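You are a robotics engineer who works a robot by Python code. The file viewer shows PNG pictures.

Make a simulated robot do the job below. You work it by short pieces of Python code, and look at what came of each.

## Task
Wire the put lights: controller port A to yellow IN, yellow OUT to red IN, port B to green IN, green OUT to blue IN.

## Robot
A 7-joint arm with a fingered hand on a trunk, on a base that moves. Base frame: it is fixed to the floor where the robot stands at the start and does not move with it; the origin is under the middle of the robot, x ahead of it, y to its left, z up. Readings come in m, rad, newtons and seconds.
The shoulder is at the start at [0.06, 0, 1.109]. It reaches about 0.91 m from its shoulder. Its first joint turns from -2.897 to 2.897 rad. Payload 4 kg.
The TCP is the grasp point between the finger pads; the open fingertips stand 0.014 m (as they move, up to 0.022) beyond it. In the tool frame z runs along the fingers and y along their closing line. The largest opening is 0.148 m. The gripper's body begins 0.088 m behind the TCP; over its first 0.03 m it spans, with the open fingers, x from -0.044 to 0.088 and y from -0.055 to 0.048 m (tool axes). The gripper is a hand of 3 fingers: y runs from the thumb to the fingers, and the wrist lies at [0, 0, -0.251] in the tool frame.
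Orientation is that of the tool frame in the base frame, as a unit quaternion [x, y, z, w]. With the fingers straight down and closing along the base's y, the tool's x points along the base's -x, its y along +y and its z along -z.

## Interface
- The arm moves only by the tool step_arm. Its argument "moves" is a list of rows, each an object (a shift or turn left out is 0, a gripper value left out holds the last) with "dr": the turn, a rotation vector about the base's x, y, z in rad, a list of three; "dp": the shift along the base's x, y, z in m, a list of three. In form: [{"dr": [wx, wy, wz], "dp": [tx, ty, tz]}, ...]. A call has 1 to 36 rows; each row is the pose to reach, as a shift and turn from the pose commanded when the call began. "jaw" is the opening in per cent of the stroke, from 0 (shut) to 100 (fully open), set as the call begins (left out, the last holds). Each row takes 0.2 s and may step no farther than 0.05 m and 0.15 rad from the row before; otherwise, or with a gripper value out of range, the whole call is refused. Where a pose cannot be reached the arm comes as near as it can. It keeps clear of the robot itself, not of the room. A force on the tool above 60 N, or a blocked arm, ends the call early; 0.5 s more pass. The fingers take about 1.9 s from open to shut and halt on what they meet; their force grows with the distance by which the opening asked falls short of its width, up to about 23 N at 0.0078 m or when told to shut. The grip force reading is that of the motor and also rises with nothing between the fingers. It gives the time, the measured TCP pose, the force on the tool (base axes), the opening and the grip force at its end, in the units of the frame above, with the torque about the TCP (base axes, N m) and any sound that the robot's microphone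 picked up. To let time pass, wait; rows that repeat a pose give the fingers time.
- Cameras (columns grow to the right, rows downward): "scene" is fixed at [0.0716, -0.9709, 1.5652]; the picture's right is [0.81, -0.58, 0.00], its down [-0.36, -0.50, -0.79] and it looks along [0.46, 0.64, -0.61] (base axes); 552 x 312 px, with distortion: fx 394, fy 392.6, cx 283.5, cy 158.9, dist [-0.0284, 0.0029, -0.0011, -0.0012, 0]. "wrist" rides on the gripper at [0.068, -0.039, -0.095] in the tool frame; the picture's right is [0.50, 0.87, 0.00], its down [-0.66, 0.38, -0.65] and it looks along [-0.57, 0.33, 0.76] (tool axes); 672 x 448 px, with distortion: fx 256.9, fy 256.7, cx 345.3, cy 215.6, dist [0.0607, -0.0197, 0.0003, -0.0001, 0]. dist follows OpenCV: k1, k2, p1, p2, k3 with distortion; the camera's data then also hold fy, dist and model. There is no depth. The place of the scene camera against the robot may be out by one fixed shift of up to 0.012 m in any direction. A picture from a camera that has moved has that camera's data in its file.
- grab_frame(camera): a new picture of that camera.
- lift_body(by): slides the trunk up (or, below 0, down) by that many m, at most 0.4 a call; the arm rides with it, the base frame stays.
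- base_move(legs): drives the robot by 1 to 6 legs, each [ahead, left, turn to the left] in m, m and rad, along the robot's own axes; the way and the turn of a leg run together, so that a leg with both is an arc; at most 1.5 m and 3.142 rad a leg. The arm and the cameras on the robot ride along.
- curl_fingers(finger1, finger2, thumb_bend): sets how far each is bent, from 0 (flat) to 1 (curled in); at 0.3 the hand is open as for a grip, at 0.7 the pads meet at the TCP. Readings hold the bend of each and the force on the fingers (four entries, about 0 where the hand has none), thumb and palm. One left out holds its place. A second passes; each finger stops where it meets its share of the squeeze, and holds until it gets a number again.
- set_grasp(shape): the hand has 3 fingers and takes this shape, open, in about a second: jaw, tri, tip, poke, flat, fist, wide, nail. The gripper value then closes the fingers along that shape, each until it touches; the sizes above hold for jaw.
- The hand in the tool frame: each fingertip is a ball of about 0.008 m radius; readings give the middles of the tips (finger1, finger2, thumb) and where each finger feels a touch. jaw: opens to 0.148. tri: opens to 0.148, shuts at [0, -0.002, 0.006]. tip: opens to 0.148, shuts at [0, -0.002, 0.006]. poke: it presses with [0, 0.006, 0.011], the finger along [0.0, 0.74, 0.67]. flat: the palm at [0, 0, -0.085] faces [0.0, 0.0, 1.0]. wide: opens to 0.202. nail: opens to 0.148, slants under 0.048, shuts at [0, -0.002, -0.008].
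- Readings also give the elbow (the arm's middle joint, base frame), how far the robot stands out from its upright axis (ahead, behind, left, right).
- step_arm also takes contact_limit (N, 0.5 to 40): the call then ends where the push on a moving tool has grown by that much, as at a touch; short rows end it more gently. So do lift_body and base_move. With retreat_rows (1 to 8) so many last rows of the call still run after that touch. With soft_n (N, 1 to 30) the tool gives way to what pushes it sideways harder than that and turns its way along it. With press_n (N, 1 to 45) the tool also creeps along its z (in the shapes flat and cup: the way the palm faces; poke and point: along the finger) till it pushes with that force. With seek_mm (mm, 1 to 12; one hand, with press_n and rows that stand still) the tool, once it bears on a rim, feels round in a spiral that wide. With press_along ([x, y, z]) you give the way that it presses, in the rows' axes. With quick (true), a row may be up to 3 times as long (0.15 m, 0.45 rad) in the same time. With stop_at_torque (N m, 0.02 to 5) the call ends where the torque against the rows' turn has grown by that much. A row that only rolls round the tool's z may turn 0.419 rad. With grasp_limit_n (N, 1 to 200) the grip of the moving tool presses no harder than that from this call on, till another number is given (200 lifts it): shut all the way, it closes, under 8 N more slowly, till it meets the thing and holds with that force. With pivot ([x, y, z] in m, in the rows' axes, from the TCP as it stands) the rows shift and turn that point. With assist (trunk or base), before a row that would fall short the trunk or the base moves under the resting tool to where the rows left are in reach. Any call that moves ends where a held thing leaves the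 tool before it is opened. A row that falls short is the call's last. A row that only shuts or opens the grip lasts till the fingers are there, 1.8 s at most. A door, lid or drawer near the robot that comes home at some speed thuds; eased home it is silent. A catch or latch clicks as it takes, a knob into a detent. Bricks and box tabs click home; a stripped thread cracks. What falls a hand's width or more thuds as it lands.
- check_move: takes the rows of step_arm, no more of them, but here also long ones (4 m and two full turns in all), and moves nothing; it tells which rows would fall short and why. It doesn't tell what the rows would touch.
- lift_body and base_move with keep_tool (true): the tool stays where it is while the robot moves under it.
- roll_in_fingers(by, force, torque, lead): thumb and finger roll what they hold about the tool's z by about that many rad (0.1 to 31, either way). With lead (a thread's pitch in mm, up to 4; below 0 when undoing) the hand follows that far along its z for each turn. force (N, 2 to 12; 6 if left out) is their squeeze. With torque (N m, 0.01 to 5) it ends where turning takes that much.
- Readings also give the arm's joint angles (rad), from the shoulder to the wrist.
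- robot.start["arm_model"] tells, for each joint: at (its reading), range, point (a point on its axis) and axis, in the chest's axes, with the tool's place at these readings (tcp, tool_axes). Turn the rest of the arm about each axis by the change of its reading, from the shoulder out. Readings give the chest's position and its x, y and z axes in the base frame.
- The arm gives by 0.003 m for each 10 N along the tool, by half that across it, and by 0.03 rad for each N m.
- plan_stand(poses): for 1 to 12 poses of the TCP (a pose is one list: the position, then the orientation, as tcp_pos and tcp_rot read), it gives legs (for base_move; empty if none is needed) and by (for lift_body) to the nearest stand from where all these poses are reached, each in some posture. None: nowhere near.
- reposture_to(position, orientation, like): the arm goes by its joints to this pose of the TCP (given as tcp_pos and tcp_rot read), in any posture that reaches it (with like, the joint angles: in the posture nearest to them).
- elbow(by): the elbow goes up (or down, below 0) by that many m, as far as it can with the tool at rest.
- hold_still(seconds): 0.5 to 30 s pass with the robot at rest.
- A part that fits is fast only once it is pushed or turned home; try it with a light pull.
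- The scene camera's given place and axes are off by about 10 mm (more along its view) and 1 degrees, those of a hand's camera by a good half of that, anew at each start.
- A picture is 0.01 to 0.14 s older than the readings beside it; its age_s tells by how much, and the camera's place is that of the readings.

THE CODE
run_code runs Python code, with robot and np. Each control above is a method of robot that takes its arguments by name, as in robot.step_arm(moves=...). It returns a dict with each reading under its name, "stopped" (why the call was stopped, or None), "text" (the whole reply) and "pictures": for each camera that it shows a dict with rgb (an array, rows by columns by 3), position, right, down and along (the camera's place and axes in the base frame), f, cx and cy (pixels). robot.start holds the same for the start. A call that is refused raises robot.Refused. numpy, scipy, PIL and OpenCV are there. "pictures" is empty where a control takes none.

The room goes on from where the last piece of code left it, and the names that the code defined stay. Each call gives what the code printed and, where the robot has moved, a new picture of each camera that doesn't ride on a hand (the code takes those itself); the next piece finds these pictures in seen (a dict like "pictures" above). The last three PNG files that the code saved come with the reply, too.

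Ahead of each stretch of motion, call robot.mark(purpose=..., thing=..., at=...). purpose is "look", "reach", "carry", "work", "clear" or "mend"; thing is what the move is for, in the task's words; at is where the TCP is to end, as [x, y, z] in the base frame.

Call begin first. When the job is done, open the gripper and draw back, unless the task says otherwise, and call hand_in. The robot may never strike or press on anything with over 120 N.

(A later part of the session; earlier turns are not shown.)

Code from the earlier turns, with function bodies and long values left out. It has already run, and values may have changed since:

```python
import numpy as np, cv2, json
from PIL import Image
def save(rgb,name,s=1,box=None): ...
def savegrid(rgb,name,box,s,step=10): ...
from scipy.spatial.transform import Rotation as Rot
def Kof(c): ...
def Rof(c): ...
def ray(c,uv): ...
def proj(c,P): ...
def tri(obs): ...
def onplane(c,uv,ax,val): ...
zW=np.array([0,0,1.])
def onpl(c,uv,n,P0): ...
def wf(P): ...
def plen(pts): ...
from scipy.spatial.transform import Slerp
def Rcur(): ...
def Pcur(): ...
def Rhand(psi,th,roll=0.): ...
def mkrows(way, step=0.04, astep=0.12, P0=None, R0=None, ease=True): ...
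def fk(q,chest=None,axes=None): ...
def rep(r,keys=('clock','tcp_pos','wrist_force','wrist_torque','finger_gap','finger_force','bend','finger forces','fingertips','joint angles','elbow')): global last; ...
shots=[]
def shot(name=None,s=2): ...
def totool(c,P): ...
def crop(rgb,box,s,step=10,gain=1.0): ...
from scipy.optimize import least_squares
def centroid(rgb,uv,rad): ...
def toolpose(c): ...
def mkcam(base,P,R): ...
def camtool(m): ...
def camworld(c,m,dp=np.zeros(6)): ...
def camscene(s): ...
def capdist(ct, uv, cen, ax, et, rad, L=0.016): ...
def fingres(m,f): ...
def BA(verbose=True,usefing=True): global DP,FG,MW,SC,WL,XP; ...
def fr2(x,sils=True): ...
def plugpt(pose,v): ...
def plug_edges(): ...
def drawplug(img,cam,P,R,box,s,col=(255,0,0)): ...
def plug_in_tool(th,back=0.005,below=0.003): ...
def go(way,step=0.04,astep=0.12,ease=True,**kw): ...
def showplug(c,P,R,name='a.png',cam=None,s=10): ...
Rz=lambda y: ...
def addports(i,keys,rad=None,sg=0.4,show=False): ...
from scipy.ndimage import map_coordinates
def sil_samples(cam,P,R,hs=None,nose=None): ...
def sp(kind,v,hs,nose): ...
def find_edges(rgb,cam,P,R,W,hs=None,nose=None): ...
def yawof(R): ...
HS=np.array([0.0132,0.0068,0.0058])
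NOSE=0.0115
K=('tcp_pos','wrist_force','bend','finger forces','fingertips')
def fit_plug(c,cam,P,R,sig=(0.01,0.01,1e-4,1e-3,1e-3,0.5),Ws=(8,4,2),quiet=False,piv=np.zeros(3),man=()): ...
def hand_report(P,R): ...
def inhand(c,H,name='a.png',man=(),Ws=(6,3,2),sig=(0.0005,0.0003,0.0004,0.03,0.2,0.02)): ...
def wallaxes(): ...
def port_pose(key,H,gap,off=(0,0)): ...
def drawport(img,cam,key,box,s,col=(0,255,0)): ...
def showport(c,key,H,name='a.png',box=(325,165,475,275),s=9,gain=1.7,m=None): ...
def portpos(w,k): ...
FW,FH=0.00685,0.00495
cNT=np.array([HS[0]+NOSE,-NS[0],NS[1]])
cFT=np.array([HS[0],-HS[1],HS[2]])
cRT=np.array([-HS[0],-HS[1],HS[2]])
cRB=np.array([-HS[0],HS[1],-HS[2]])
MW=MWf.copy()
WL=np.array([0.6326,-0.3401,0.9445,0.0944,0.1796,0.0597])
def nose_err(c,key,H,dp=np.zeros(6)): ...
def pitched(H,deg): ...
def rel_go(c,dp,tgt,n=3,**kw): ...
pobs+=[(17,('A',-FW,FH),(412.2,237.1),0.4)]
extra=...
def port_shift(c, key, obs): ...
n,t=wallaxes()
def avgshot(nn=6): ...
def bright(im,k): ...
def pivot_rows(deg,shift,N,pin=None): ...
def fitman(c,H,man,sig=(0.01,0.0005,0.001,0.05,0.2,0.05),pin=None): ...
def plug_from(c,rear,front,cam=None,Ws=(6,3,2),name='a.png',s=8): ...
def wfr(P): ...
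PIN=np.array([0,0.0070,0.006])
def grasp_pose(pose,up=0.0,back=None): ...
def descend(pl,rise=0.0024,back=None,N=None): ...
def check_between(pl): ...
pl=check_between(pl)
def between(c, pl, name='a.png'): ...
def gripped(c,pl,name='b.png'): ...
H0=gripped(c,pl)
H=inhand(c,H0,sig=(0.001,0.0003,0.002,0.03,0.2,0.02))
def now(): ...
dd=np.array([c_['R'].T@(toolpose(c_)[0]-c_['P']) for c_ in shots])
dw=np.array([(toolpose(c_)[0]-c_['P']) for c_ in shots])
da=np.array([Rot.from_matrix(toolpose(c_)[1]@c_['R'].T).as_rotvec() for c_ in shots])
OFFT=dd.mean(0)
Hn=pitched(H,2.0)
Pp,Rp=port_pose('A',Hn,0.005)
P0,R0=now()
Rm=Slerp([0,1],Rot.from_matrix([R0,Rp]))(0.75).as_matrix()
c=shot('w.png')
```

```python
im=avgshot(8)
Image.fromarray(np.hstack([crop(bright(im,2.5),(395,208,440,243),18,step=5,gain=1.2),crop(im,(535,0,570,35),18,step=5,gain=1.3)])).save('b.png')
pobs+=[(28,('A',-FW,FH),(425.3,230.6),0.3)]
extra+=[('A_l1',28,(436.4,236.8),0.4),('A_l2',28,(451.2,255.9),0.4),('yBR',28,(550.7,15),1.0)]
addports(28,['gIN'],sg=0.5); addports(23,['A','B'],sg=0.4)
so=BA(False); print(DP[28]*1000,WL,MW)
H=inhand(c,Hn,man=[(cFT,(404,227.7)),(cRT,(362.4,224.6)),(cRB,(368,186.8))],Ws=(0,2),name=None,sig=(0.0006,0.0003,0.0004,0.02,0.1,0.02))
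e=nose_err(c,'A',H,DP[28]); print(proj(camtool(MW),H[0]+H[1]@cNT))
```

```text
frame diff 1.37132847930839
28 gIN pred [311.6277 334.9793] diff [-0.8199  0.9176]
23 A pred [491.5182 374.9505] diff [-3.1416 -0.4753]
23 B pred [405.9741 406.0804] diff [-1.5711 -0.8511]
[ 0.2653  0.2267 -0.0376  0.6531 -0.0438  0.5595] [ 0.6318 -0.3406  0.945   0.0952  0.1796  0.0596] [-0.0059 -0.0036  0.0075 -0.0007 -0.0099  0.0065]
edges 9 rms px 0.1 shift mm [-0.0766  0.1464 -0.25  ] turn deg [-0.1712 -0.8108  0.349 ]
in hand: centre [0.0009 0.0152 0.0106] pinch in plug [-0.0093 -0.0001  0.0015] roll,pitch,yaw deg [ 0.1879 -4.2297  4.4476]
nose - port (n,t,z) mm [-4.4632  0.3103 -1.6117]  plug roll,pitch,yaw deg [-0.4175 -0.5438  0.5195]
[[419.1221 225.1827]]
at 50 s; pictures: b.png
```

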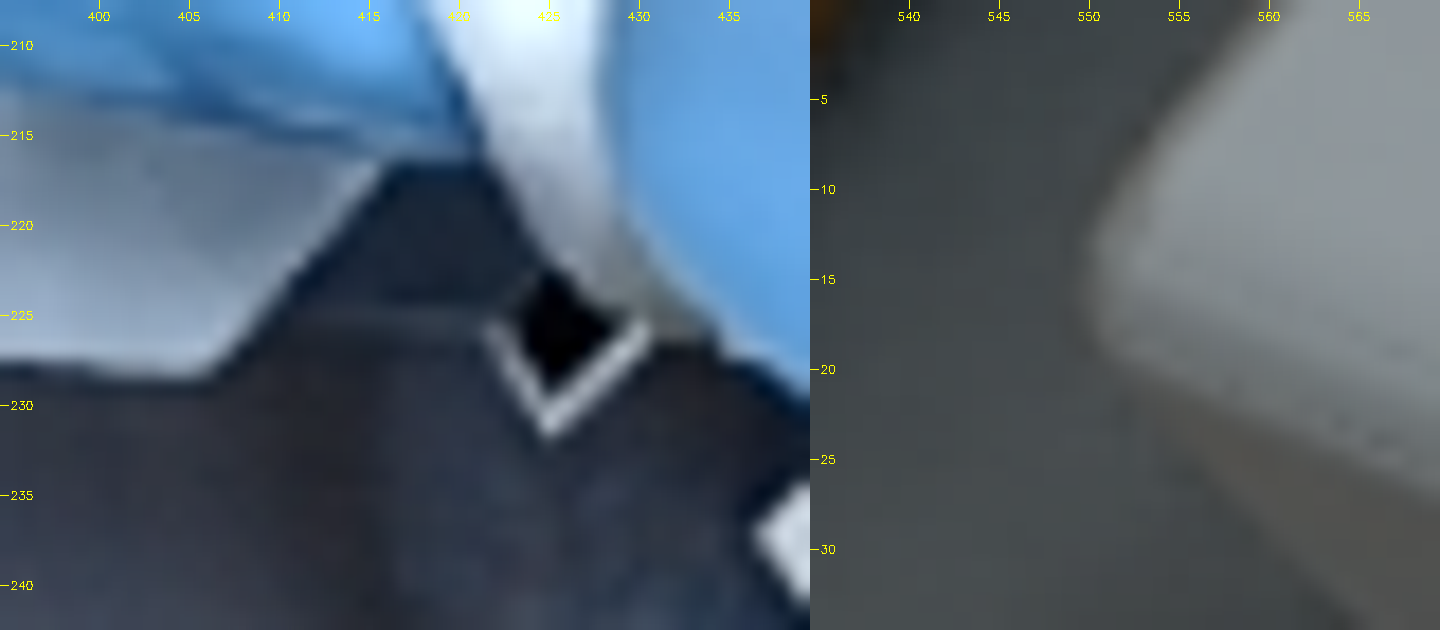

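```python
def grad_edges(rgb,cam,P,R,segs,W):
    g=cv2.GaussianBlur(np.log(rgb.astype(float)[:,:,2]+12),(0,0),0.6); lin=cv2.GaussianBlur(rgb.astype(float)[:,:,2],(0,0),0.5); out=[]
    for p,q,sign,N in segs:
        # sign +1: brighter inside
        for f in np.linspace(0,1,N):
            v=np.array(p)*(1-f)+np.array(q)*f; u,u2,uc=proj(cam,[P+R@v,P+R@(v+(np.array(q)-np.array(p))*0.05),P+R@np.array([min(max(v[0],-0.008),0.008) if v[0]<=HS[0]+1e-6 else HS[0]+0.004,0,v[2]*0.7])])
            tt=(u2-u)/np.linalg.norm(u2-u); nn=np.array([-tt[1],tt[0]]); nn*=np.sign(nn@(u-uc))
            s=np.arange(-W,W+0.01,0.125); pr=np.mean([map_coordinates(lin,(u+np.outer(s,nn)+tt*k)[:,::-1].T,order=3,prefilter=False,mode='nearest') for k in(-0.7,0,0.7)],0)
            d=-sign*np.gradient(pr,s); i=np.argmax(d)
            if 0<i<len(s)-1 and d[i]>3: out.append((v,u+nn*s[i],nn,d[i]))
    return out
hx,hy,hz=HS; e_=0.0002
SEG=[([-0.011,-hy,hz],[0.011,-hy,hz],1,12),([hx,-0.0055,hz],[hx,0.001,hz],1,6),([-hx,0.0035,-hz],[-hx,0.006,-hz],1,3),([-hx,-hy,0.001],[-hx,-hy,0.0045],1,3),([-0.012,hy,-hz],[-0.0105,hy,-hz],1,2)]
def fit_hand(rgb,H,sig=(0.001,0.0003,0.0005,0.02,0.1,0.03),man=(),Ws=(4,2),segs=None,pin=None):
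    P,R=H; cam=camtool(MW); x=np.zeros(6); sig=np.array(sig); piv=R.T@((PIN if pin is None else pin)-P)
    def pose(x):
        Rd=Rot.from_rotvec(x[3:]).as_matrix(); return P+R@(x[:3]+piv-Rd@piv),R@Rd
    for W in Ws:
        fe=grad_edges(rgb,cam,*pose(x),SEG if segs is None else segs,W)
        for v,uv in man: fe+=[(np.array(v),np.array(uv),np.array([1.,0]),0),(np.array(v),np.array(uv),np.array([0,1.]),0)]*2
        pts=np.array([f[0] for f in fe]); U=np.array([f[1] for f in fe]); N=np.array([f[2] for f in fe])
        def fu(x):
            Q,RR=pose(x); return np.r_[((proj(cam,Q+pts@RR.T)-U)*N).sum(1)/0.7,x/sig]
        so=least_squares(fu,x,x_scale=[1e-3]*3+[0.03]*3,loss='soft_l1'); x=so.x
    print('res',np.round(so.fun[:-6]*0.7,1)); hand_report(*pose(x)); print('nose corner px',proj(cam,pose(x)[0]+pose(x)[1]@cNT)[0]); return pose(x)
ims=[]
for i,Hi,sg in ((25,H0,(0.002,0.0005,0.0005,0.005,0.005,0.05)),(26,H0,(0.002,0.0005,0.0005,0.005,0.005,0.05)),(27,H,(0.002,0.0004,0.0008,0.02,0.1,0.03)),(28,H,(0.002,0.0004,0.0008,0.02,0.1,0.03))):
    Hq=fit_hand(shots[i]['rgb'] if i<28 else im,Hi,sig=sg,man=[(cNT,(421.5,225.5))] if i==28 else ())
    box=np.array([340,180,440,240]); img=crop(shots[i]['rgb'],box,7,step=5,gain=1.6); drawplug(img,camtool(MW),*Hq,box,7); ims.append(img)
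Image.fromarray(np.vstack([np.hstack(ims[:2]),np.hstack(ims[2:])])).save('a.png')
e=nose_err(c,'A',Hq,DP[28])
```

```text
res [ 0.3  0.2  0.2  0.2  0.1 -0.3 -0.3 -0.3 -0.3 -0.1 -0.1 -0.1 -0.5 -0.5 -0.2 -0.2 -0.1  0.2 -0.7 -0.6 -0.3 -0.2  0.3  0.9  0.3  0.2]
in hand: centre [0.0002 0.0136 0.0106] pinch in plug [-0.0079  0.0002  0.0015] roll,pitch,yaw deg [-0.0807 -0.0798  2.6726]
nose corner px [413.8091 223.3103]
res [ 0.5  0.5  0.6  0.3  0.  -0.1 -0.1 -0.1  0.  -0.1 -0.1 -0.1 -0.1 -0.1  0.   0.  -0.1 -0.2 -0.4 -0.2  0.1 -0.4  0.1  0.4  0.5  0.4]
in hand: centre [0.0004 0.0131 0.0119] pinch in plug [-0.0079 -0.0001  0.0029] roll,pitch,yaw deg [-0.0219  0.0129  2.6397]
nose corner px [412.8213 221.0725]
res [ 0.2  0.1  0.1  0.1  0.1 -0.1 -0.3 -0.3 -0.1 -0.  -0.   0.1  0.   0.   0.   0.   0.   0.  -0.3 -0.2 -0.1 -0.2  0.3  0.9  0.6  0.3]
in hand: centre [0.0008 0.0155 0.011 ] pinch in plug [-0.0098 -0.0001  0.0015] roll,pitch,yaw deg [-0.3221 -2.1915  4.4944]
nose corner px [418.9114 223.629 ]
res [ 0.4  0.5  0.5  0.4  0.1 -0.2 -0.1  0.  -0.3 -0.2 -0.1 -0.3 -0.2 -0.4 -0.2 -0.2 -0.2 -0.1 -0.3 -0.3 -0.  -0.3 -0.   0.2  0.5  0.2  0.2  0.7  0.2  0.7]
in hand: centre [0.0012 0.0156 0.0105] pinch in plug [-0.0096 -0.0002  0.0018] roll,pitch,yaw deg [ 0.1392 -6.7917  5.6946]
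nose corner px [421.6929 226.1501]
nose - port (n,t,z) mm [-4.0607  1.1531 -0.2951]  plug roll,pitch,yaw deg [-0.5136 -3.0962  1.7829]
at 50 s; pictures: a.png
```

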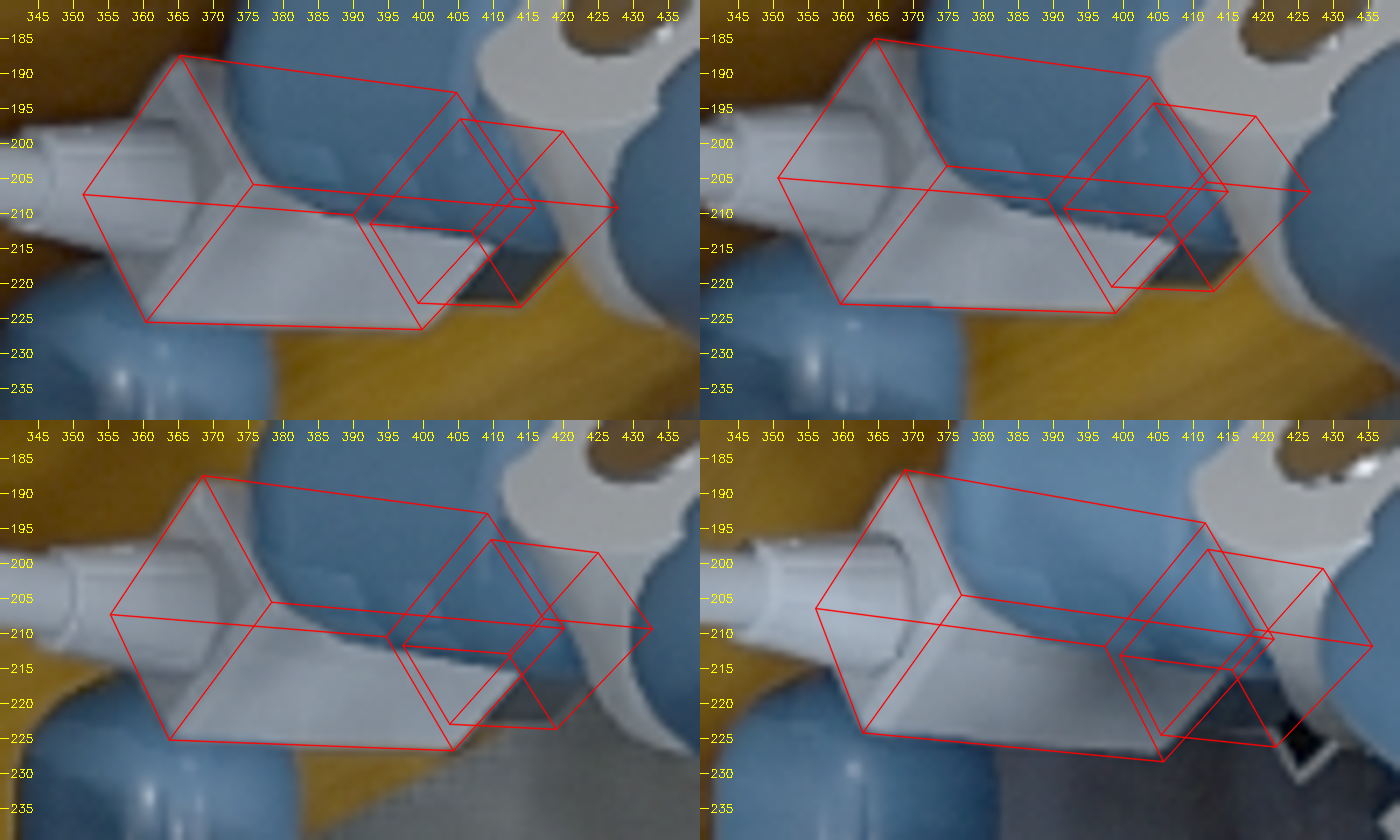

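```python
H=Hq
def feed(c,dp,key,H,e,depths,limit=1.5,rot=True,**kw):
    # e: nose - port (n,t,z); turn about the nose to square the plug, shift onto the axis, then go along it
    n,t=wallaxes(); P,R=toolpose(c); R=Rot.from_rotvec(dp[3:]).as_matrix()@R
    v=-(R@(H[0]+H[1]@np.array([HS[0]+NOSE,0,0])))
    w=Rot.from_matrix(Rz(-WL[3])@(R@H[1]).T).as_rotvec() if rot else np.zeros(3)
    base=Rot.from_rotvec(w).apply(v)-v-t*e[1]-zW*e[2]
    rows=[{'dp':(base+n*(d-e[0])).tolist(),'dr':w.tolist()} for d in depths]
    return rep(robot.step_arm(moves=rows,contact_limit=limit,**kw),K)
robot.mark(purpose='work',thing='plug into controller port A',at=[0.604,-0.309,0.948])
r=feed(c,DP[28],'A',H,np.array([-0.0041,0.0013,-0.0005]),[-0.003,-0.002,-0.001,0,0.001,0.002,0.0035,0.005])
c=shot(); im=avgshot(8); showport(c,'A',H); Image.fromarray(crop(bright(im,3),(390,205,440,243),18,step=5,gain=1.2)).save('b.png')
```

```text
stopped: stopped in row 6: the force on the tool changed by as much as was asked; the commanded pose now lies on the row's line, as far along as the tool got
  tcp_pos [0.5922, -0.3066, 0.9491]
  wrist_force [-1.3, 0.4, -0.3]
  bend [0.66, 0.66, 1.0]
  finger forces [5.8, 5.9, 0.0, 0.0, 0.0, 0.1]
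  fingertips [[0.0133, 0.0072, 0.0065], [-0.0127, 0.0087, 0.0076], [0.0, 0.0281, -0.0389]]
  > touch: [[0.007, 0.0081, 0.0062], [-0.0082, 0.0073, 0.0058], -]
  > joints allow a turn about the tool's z of: [2.967, -3.316]
  > stopped in row 6: the force on the tool changed by as much as was asked; the commanded pose now lies on the row's line, as far along as the tool got
  wrist(wall frame) [-0.0971  0.0052  1.1887] elbow [-0.4083  0.019   1.2833]
shot 29
frame diff 2.455234242134354
at 52 s; pictures: scene, a.png, b.png
```

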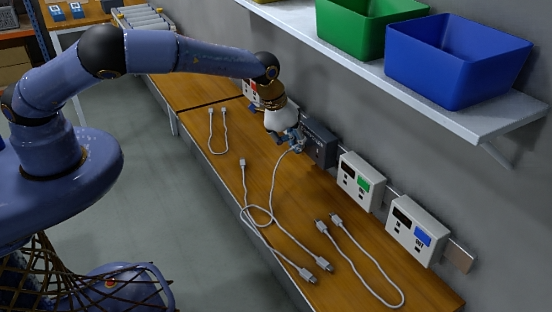

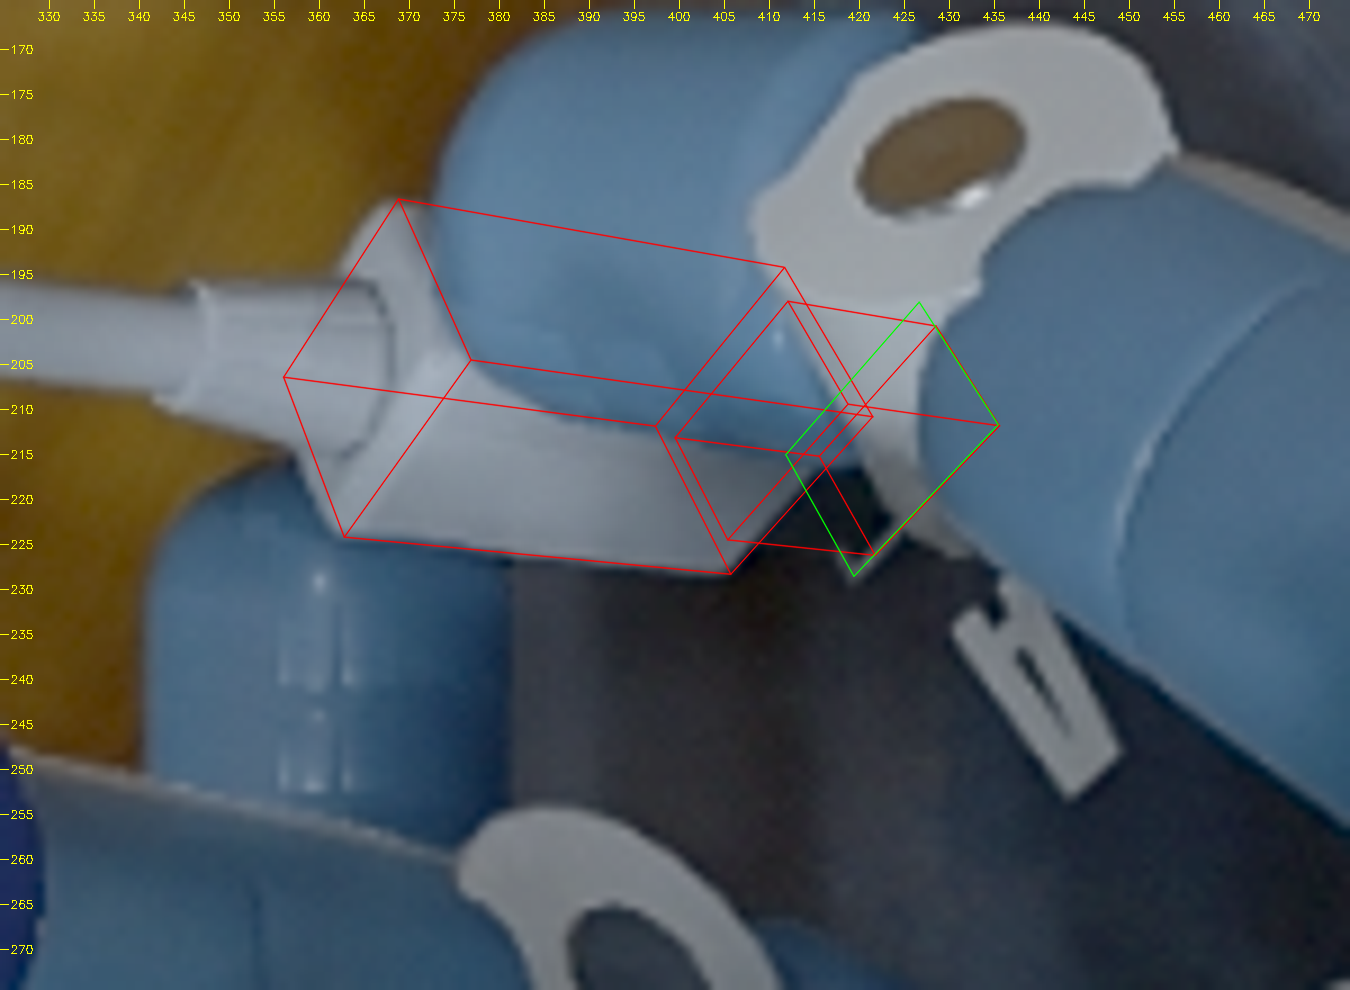

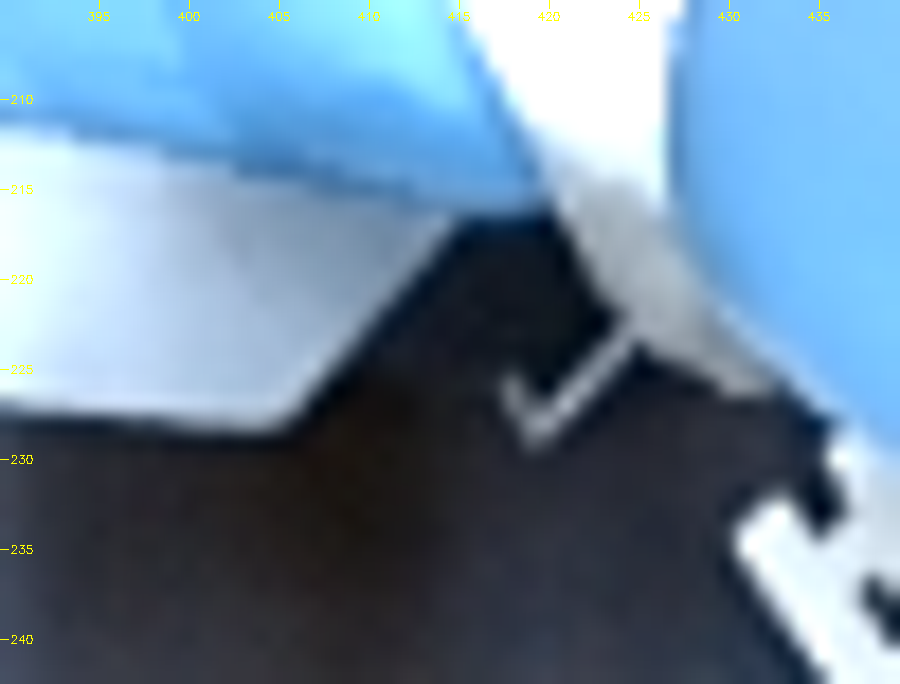

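```python
off=-t*0.0006-zW*0.0002
rows=[{'dp':(off*f+n*s).tolist()} for f,s in ((0.5,-0.0012),(1,-0.0012),(1,0),(1,0.001),(1,0.002),(1,0.003),(1,0.004),(1,0.005))]
r=rep(robot.step_arm(moves=rows,contact_limit=4),K)
c=shot(); im=avgshot(8); showport(c,'A',H); Image.fromarray(crop(bright(im,3),(390,205,440,243),18,step=5,gain=1.2)).save('b.png')
```

```text
stopped: None
  tcp_pos [0.5964, -0.309, 0.9501]
  wrist_force [-3.2, 0.5, 0.2]
  bend [0.67, 0.66, 1.0]
  finger forces [6.0, 6.1, 0.1, 0.0, 0.0, 0.0]
  fingertips [[0.0129, 0.0051, 0.0059], [-0.0129, 0.0069, 0.0054], [0.0, 0.0281, -0.0389]]
  > touch: [[0.0074, 0.0065, 0.0058], [-0.008, 0.0071, 0.0064], -]
  > joints allow a turn about the tool's z of: [2.967, -3.316]
  wrist(wall frame) [-0.0929  0.005   1.1893] elbow [-0.4049  0.0199  1.2807]
shot 30
frame diff 1.946438536352041
at 54 s; pictures: scene, a.png, b.png
```

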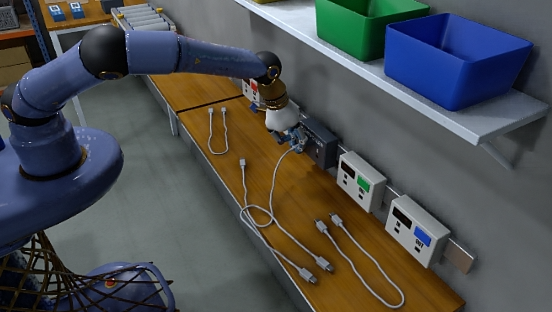

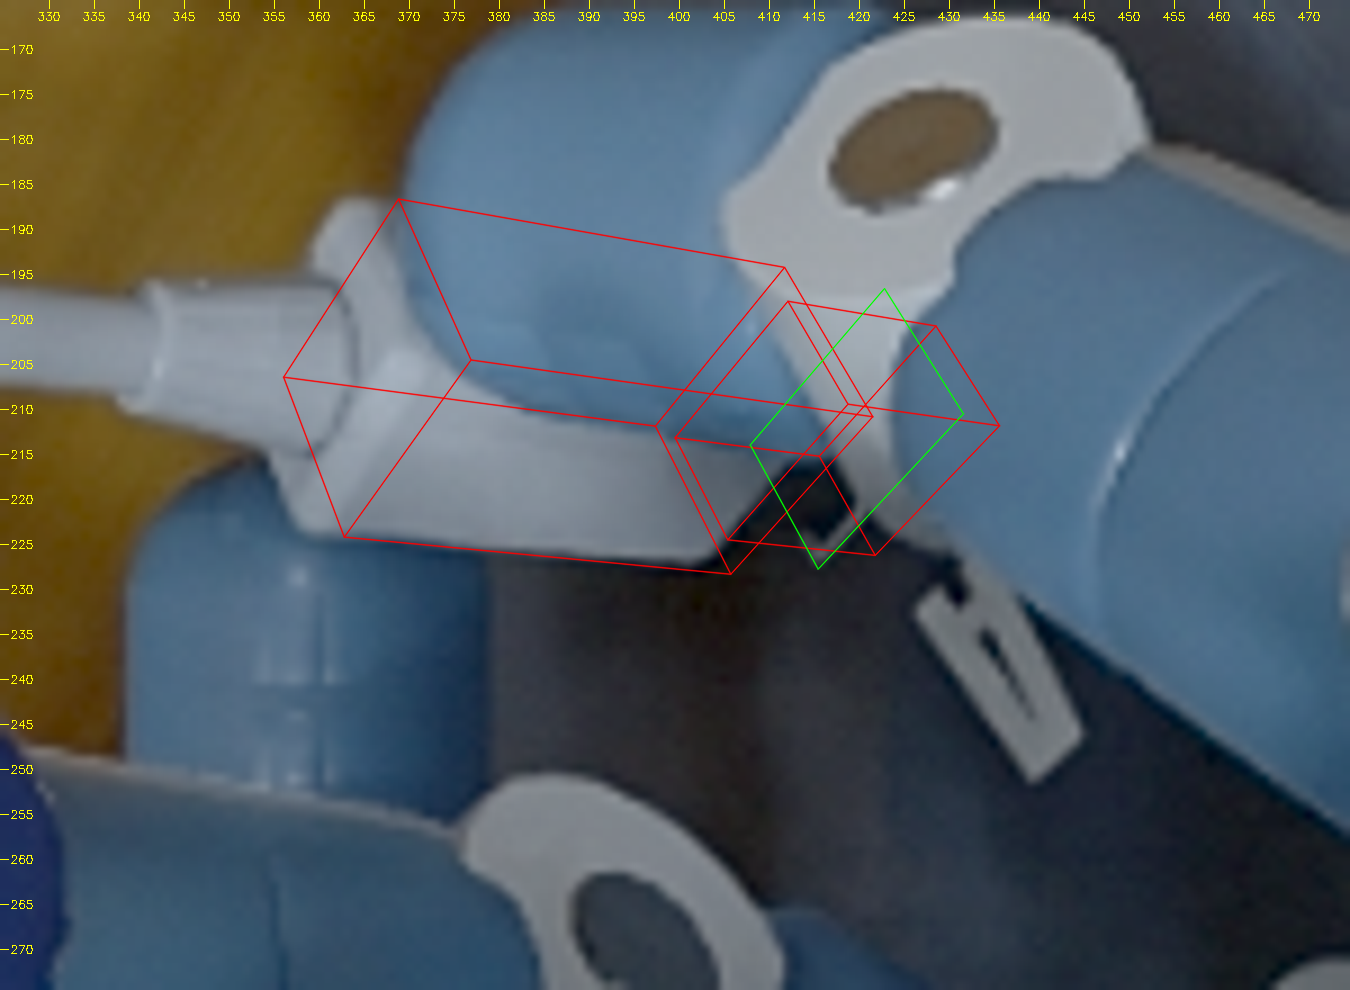

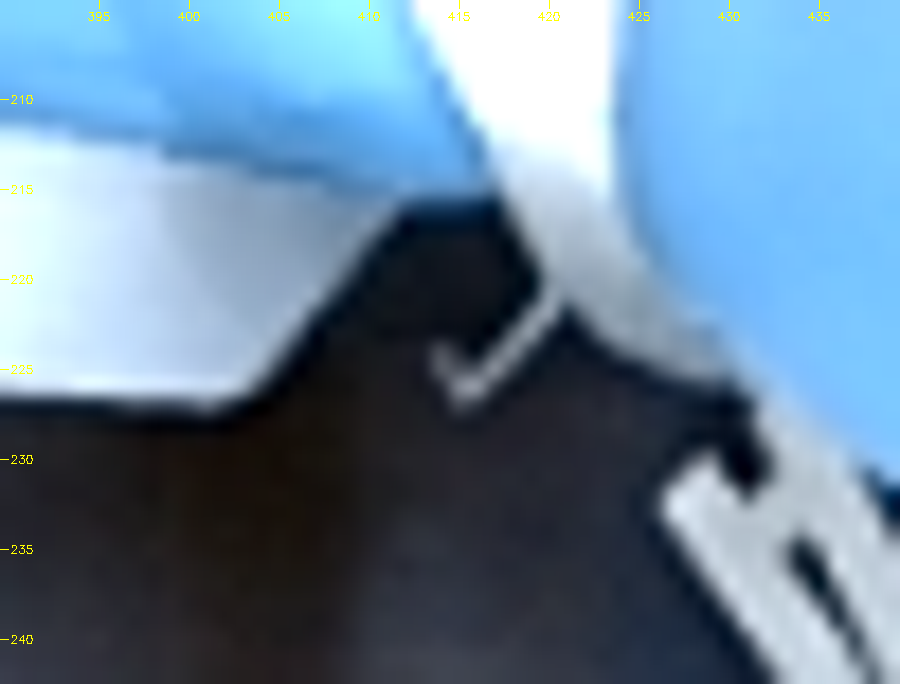

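```python
rows=[{'dp':(n*s).tolist()} for s in (0.001,0.002,0.003,0.004,0.004,0.004)]
r=rep(robot.step_arm(moves=rows,contact_limit=5),K)
c=shot(); im=avgshot(8); showport(c,'A',H); Image.fromarray(crop(bright(im,3),(385,205,435,243),18,step=5,gain=1.2)).save('b.png')
```

```text
stopped: None
  tcp_pos [0.5998, -0.3089, 0.9492]
  wrist_force [-5.5, 0.7, -0.4]
  bend [0.67, 0.66, 1.0]
  finger forces [6.2, 6.3, 0.0, 0.0, 0.0, 0.0]
  fingertips [[0.0139, 0.0048, 0.0055], [-0.0145, 0.0069, 0.0061], [0.0, 0.0281, -0.0389]]
  > mean force: [-5.1, 0.19, -0.03]
  > touch: [[0.0071, 0.0061, 0.0059], [-0.0079, 0.0062, 0.006], -]
  > joints allow a turn about the tool's z of: [2.967, -3.316]
  wrist(wall frame) [-0.0893  0.0042  1.1884] elbow [-0.4019  0.0201  1.2778]
shot 31
frame diff 2.323886585884354
at 55 s; pictures: scene, a.png, b.png
```

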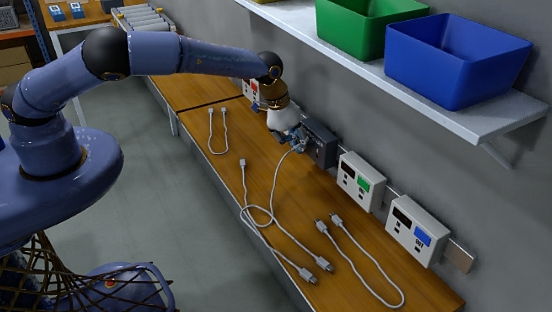

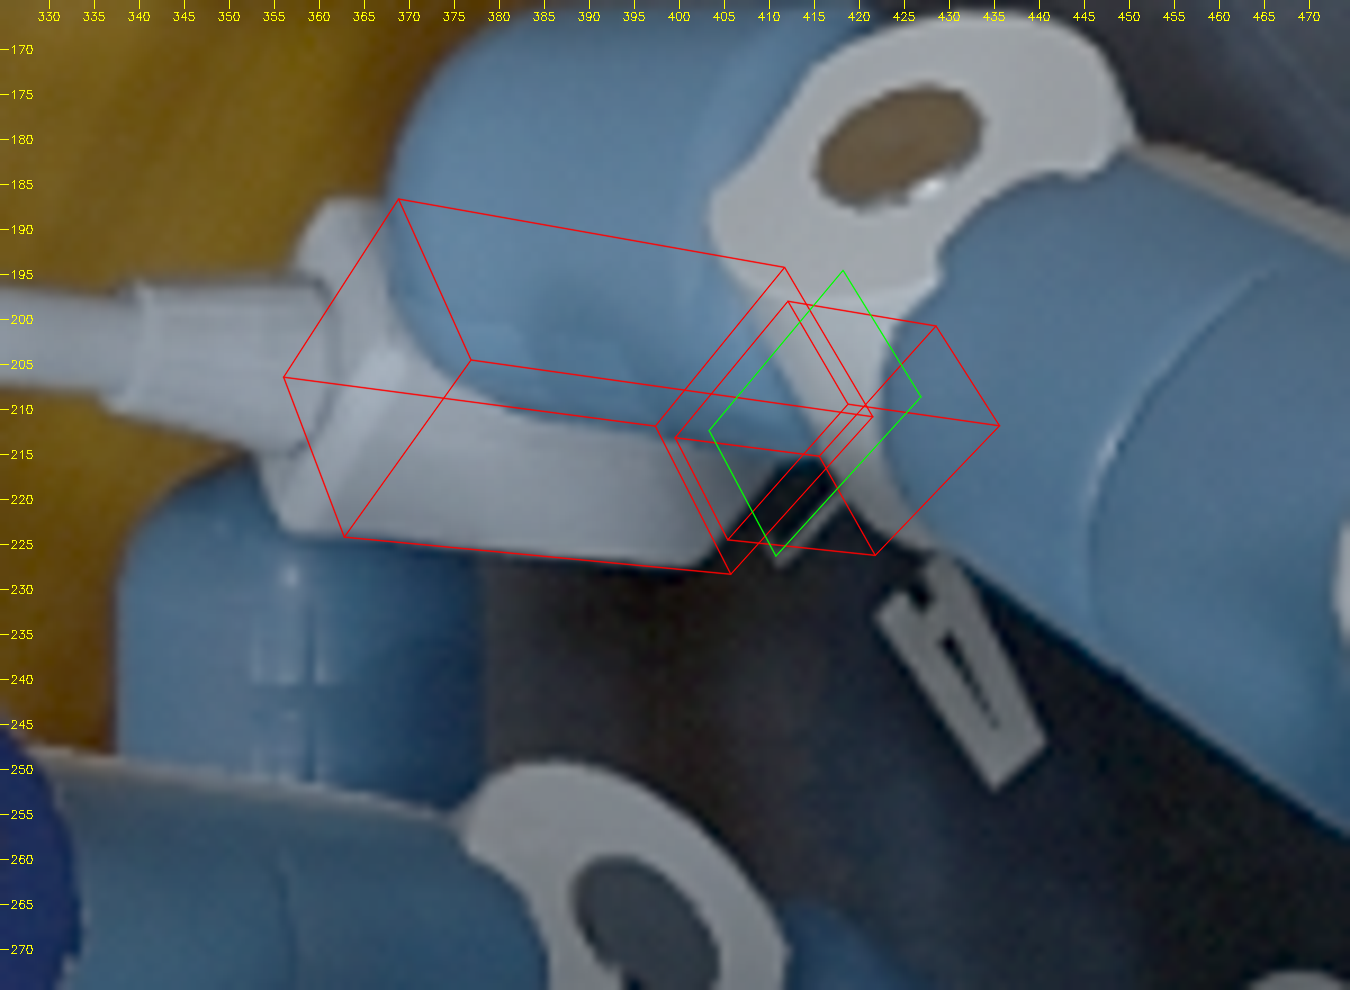

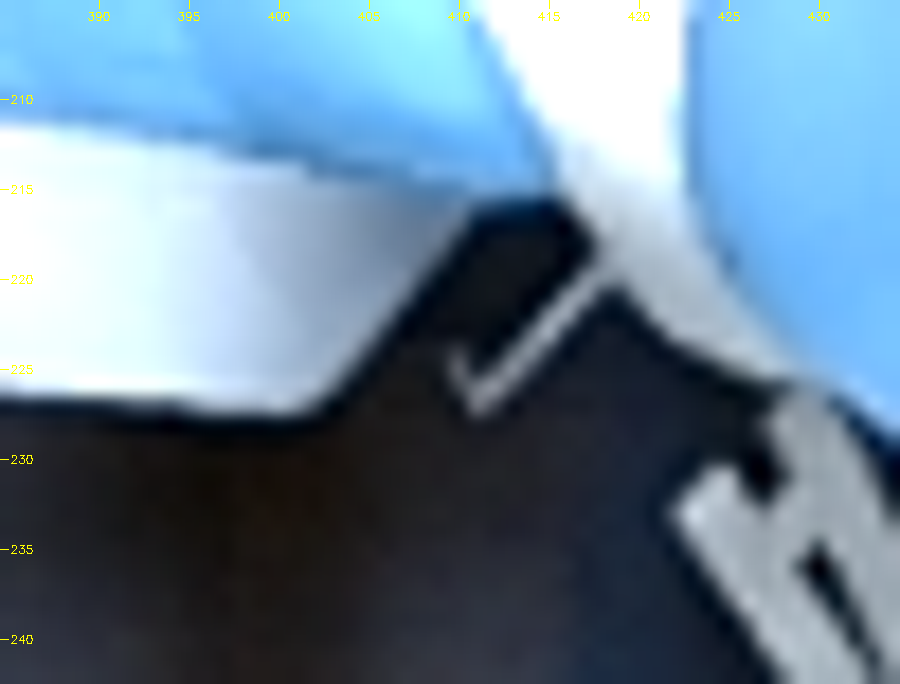

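```python
rows=[{'dp':(n*s).tolist()} for s in (0.0012,0.0024,0.0036,0.0048,0.0048,0.0048)]
r=rep(robot.step_arm(moves=rows,contact_limit=6),K)
c=shot(); im=avgshot(8); showport(c,'A',None); Image.fromarray(crop(bright(im,3),(380,205,430,243),18,step=5,gain=1.2)).save('b.png')
```

```text
stopped: None
  tcp_pos [0.6044, -0.3097, 0.9503]
  wrist_force [-1.5, -0.5, 0.8]
  bend [0.63, 0.67, 1.0]
  finger forces [4.6, 4.7, 0.1, 0.0, 0.1, 0.0]
  fingertips [[0.0152, 0.0126, 0.0086], [-0.0118, 0.0064, 0.0053], [0.0006, 0.0278, -0.0394]]
  > mean force: [-2.04, 0.0, 0.51]
  > touch: [[0.0092, 0.0121, 0.0085], [-0.0073, 0.0057, 0.0062], -]
  > joints allow a turn about the tool's z of: [2.967, -3.316]
  wrist(wall frame) [-0.0835  0.0047  1.1883] elbow [-0.3969  0.0213  1.2744]
shot 32
frame diff 2.0113688704648527
at 57 s; pictures: scene, a.png, b.png
```

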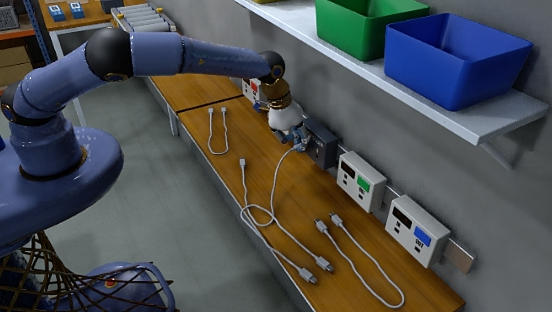

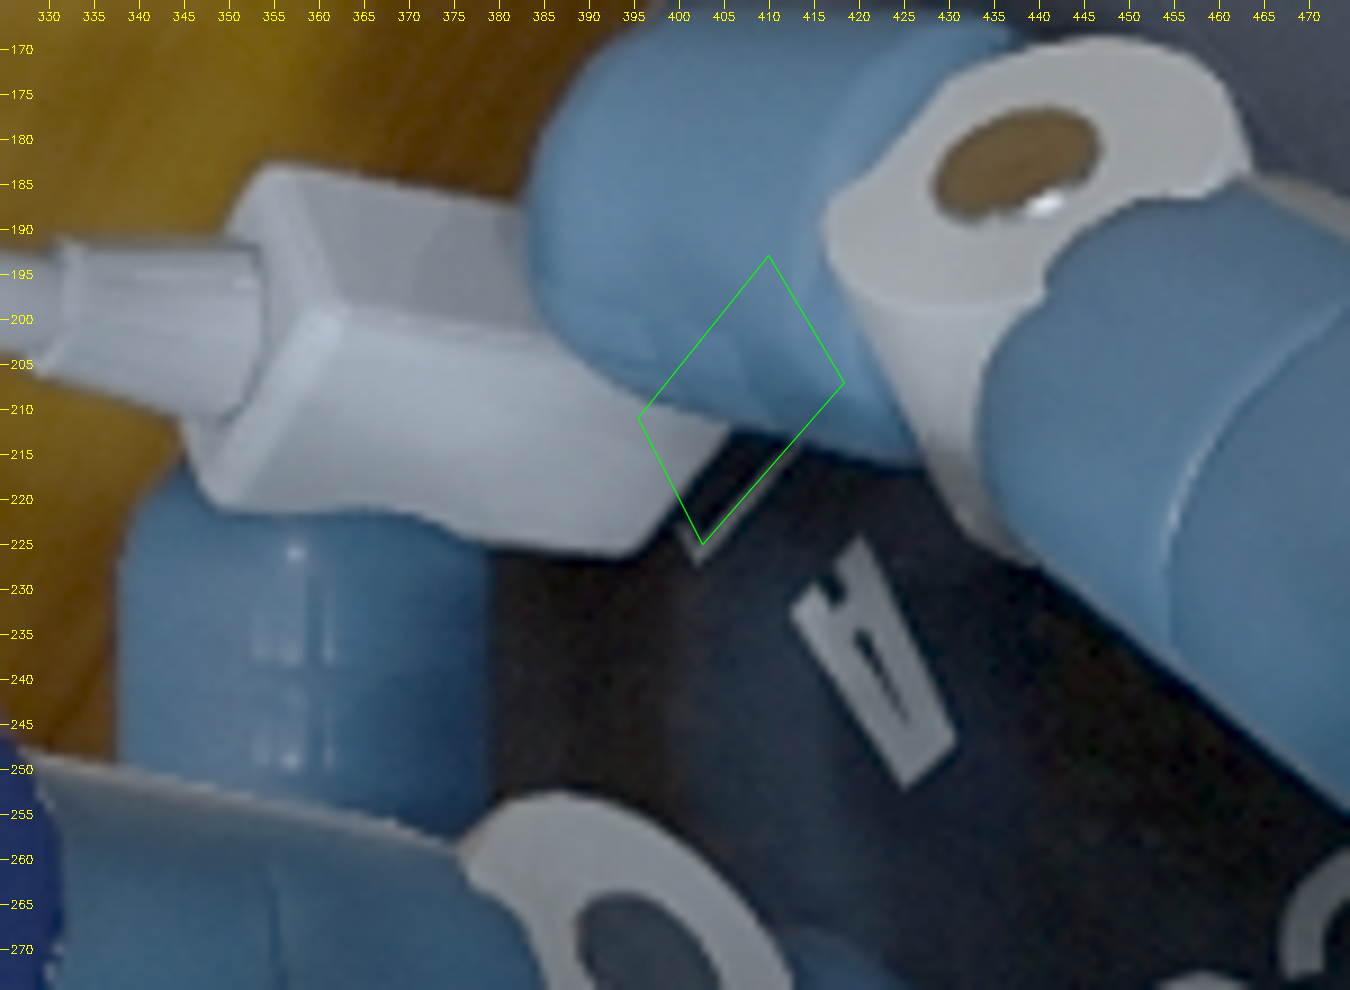

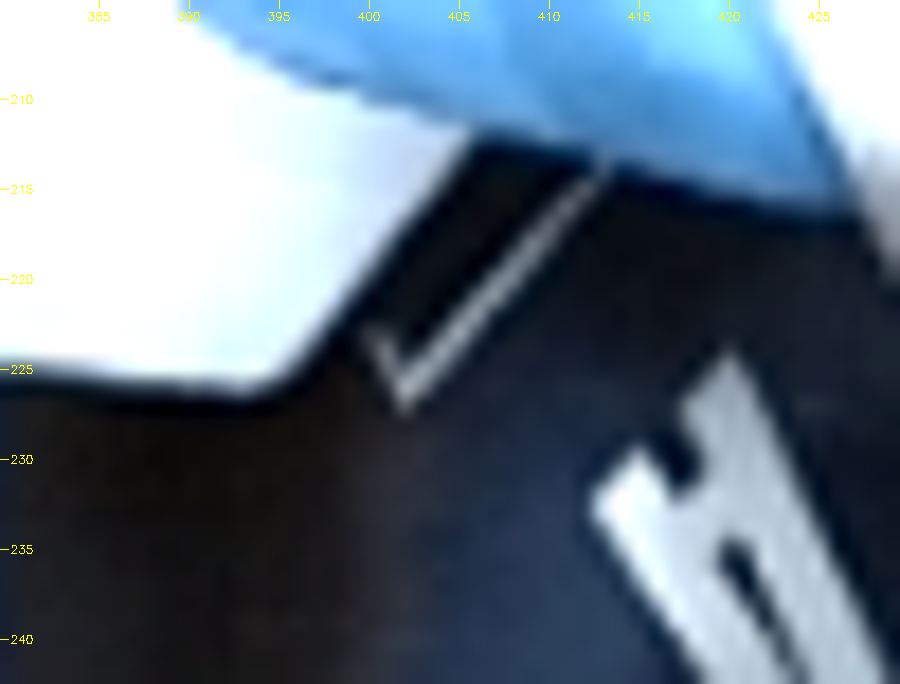

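```python
r=rep(robot.curl_fingers(finger1=0.62,finger2=0.62),K)
c=shot()
def seated_pose(key,gap):
    n,t=wallaxes(); return portpos(WL,key)-n*(gap+HS[0]),Rz(-WL[3])
box=np.array([325,165,475,275]); img=crop(c['rgb'],box,9,step=5,gain=1.7); drawplug(img,camworld(c,MW),*seated_pose('A',0.0058),box,9); drawport(img,camworld(c,MW),'A',box,9); Image.fromarray(img).save('a.png')
P0,R0=now(); print('pinch',wfr(P0+R0@PIN),'port z',WL[2],'theta',np.degrees(np.arccos(-R0[2,2])),'yaw',np.degrees(np.arctan2(R0[1,1],R0[0,1])+WL[3]),'x axis z',R0[2,0])
```

```text
stopped: None
  tcp_pos [0.6046, -0.3099, 0.9501]
  wrist_force [0.2, -1.2, 0.6]
  bend [0.63, 0.62, 0.99]
  finger forces [0.1, 0.0, 0.0, 0.0, 0.0, 0.0]
  fingertips [[0.0183, 0.011, 0.0063], [-0.0209, 0.0106, 0.0063], [-0.0003, 0.028, -0.0381]]
  > mean force: [-0.53, 0.09, -0.12]
  wrist(wall frame) [-0.0836  0.0038  1.188 ] elbow [-0.3969  0.0211  1.2744]
shot 33
pinch [-0.0207 -0.0018  0.947 ] port z 0.9449515664783982 theta 17.39917048783935 yaw -5.576578893991171 x axis z -0.0051491458012043745
at 58 s; pictures: scene, a.png
```

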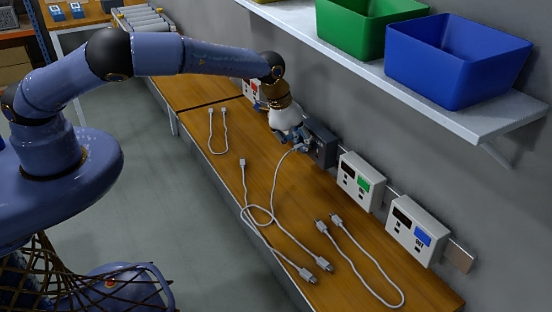

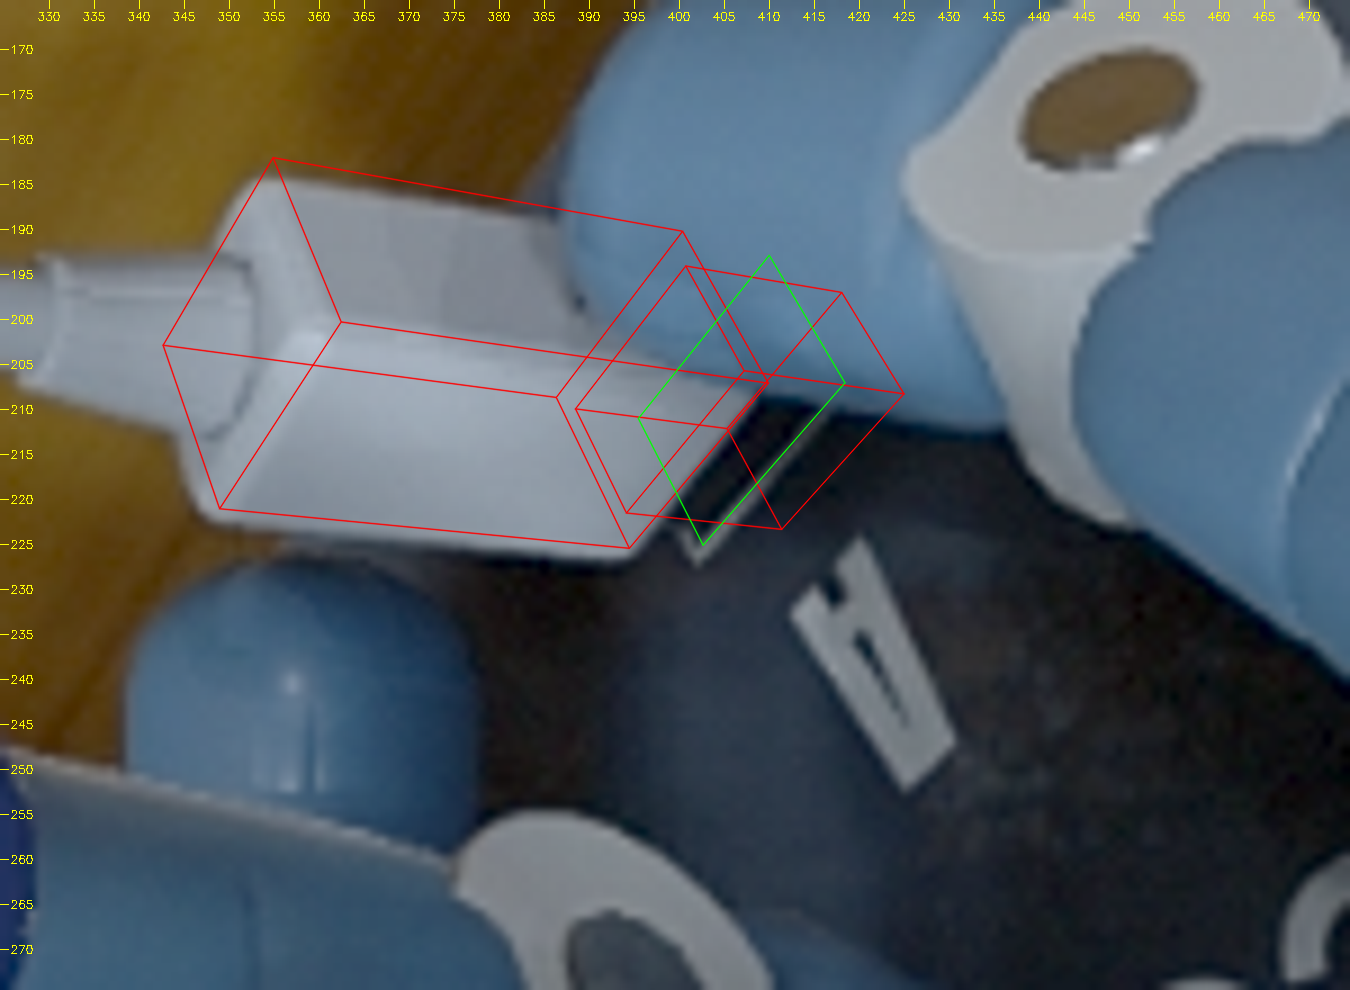

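```python
PUSH=np.array([0,0.0055,0.006])
def push_pose(key,gap,off=(0,0),th=np.radians(22)):
    n,t=wallaxes(); R=Rhand(-WL[3],th); return portpos(WL,key)-n*(gap+2*HS[0]+0.0095)+t*off[0]+zW*(0.0008+off[1])-R@PUSH,R
r=go([push_pose('A',0.0058,(-0.001,0))],step=0.008,ease=False)
r=rep(robot.curl_fingers(finger1=0.682,finger2=0.682),K)
c=shot(); showport(c,'A',None,box=(325,165,475,275))
```

```text
stopped: None
  clock 59.1
  tcp_pos [0.5862, -0.3061, 0.9485]
  wrist_force [-1.1, -0.5, 0.7]
  wrist_torque [-0.01, -0.02, -0.04]
  finger forces [0.1, 0.0, 0.1, 0.0, 0.0, 0.0]
  fingertips [[0.0183, 0.011, 0.0062], [-0.0209, 0.0106, 0.0063], [-0.0003, 0.028, -0.0381]]
  joint angles [-1.916, -0.965, -2.11, 1.513, -0.906, 0.787, 0.082]
  > joints allow a turn about the tool's z of: [3.142, -3.142]
  wrist(wall frame) [-0.1223 -0.0038  1.1805] elbow [-0.4306  0.0049  1.2846]
  rows 3 off by mm [ 0.3443  1.4258 -0.23  ] deg [ 0.024  -0.0201  0.1332]
stopped: None
  tcp_pos [0.5861, -0.3065, 0.9486]
  wrist_force [0.5, -1.9, 0.7]
  bend [0.67, 0.69, 1.0]
  finger forces [0.7, 1.8, 0.1, 0.0, 0.0, 0.0]
  fingertips [[0.011, 0.0058, 0.0061], [-0.009, 0.0054, 0.0064], [0.0004, 0.0283, -0.0397]]
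  > mean force: [0.0, -0.64, -0.05]
  > touch: [[0.0046, 0.0056, 0.0086], [-0.0027, 0.005, 0.0087], -]
  wrist(wall frame) [-0.1223 -0.0046  1.1809] elbow [-0.4307  0.0046  1.2846]
shot 34
at 60 s; pictures: scene, a.png
```

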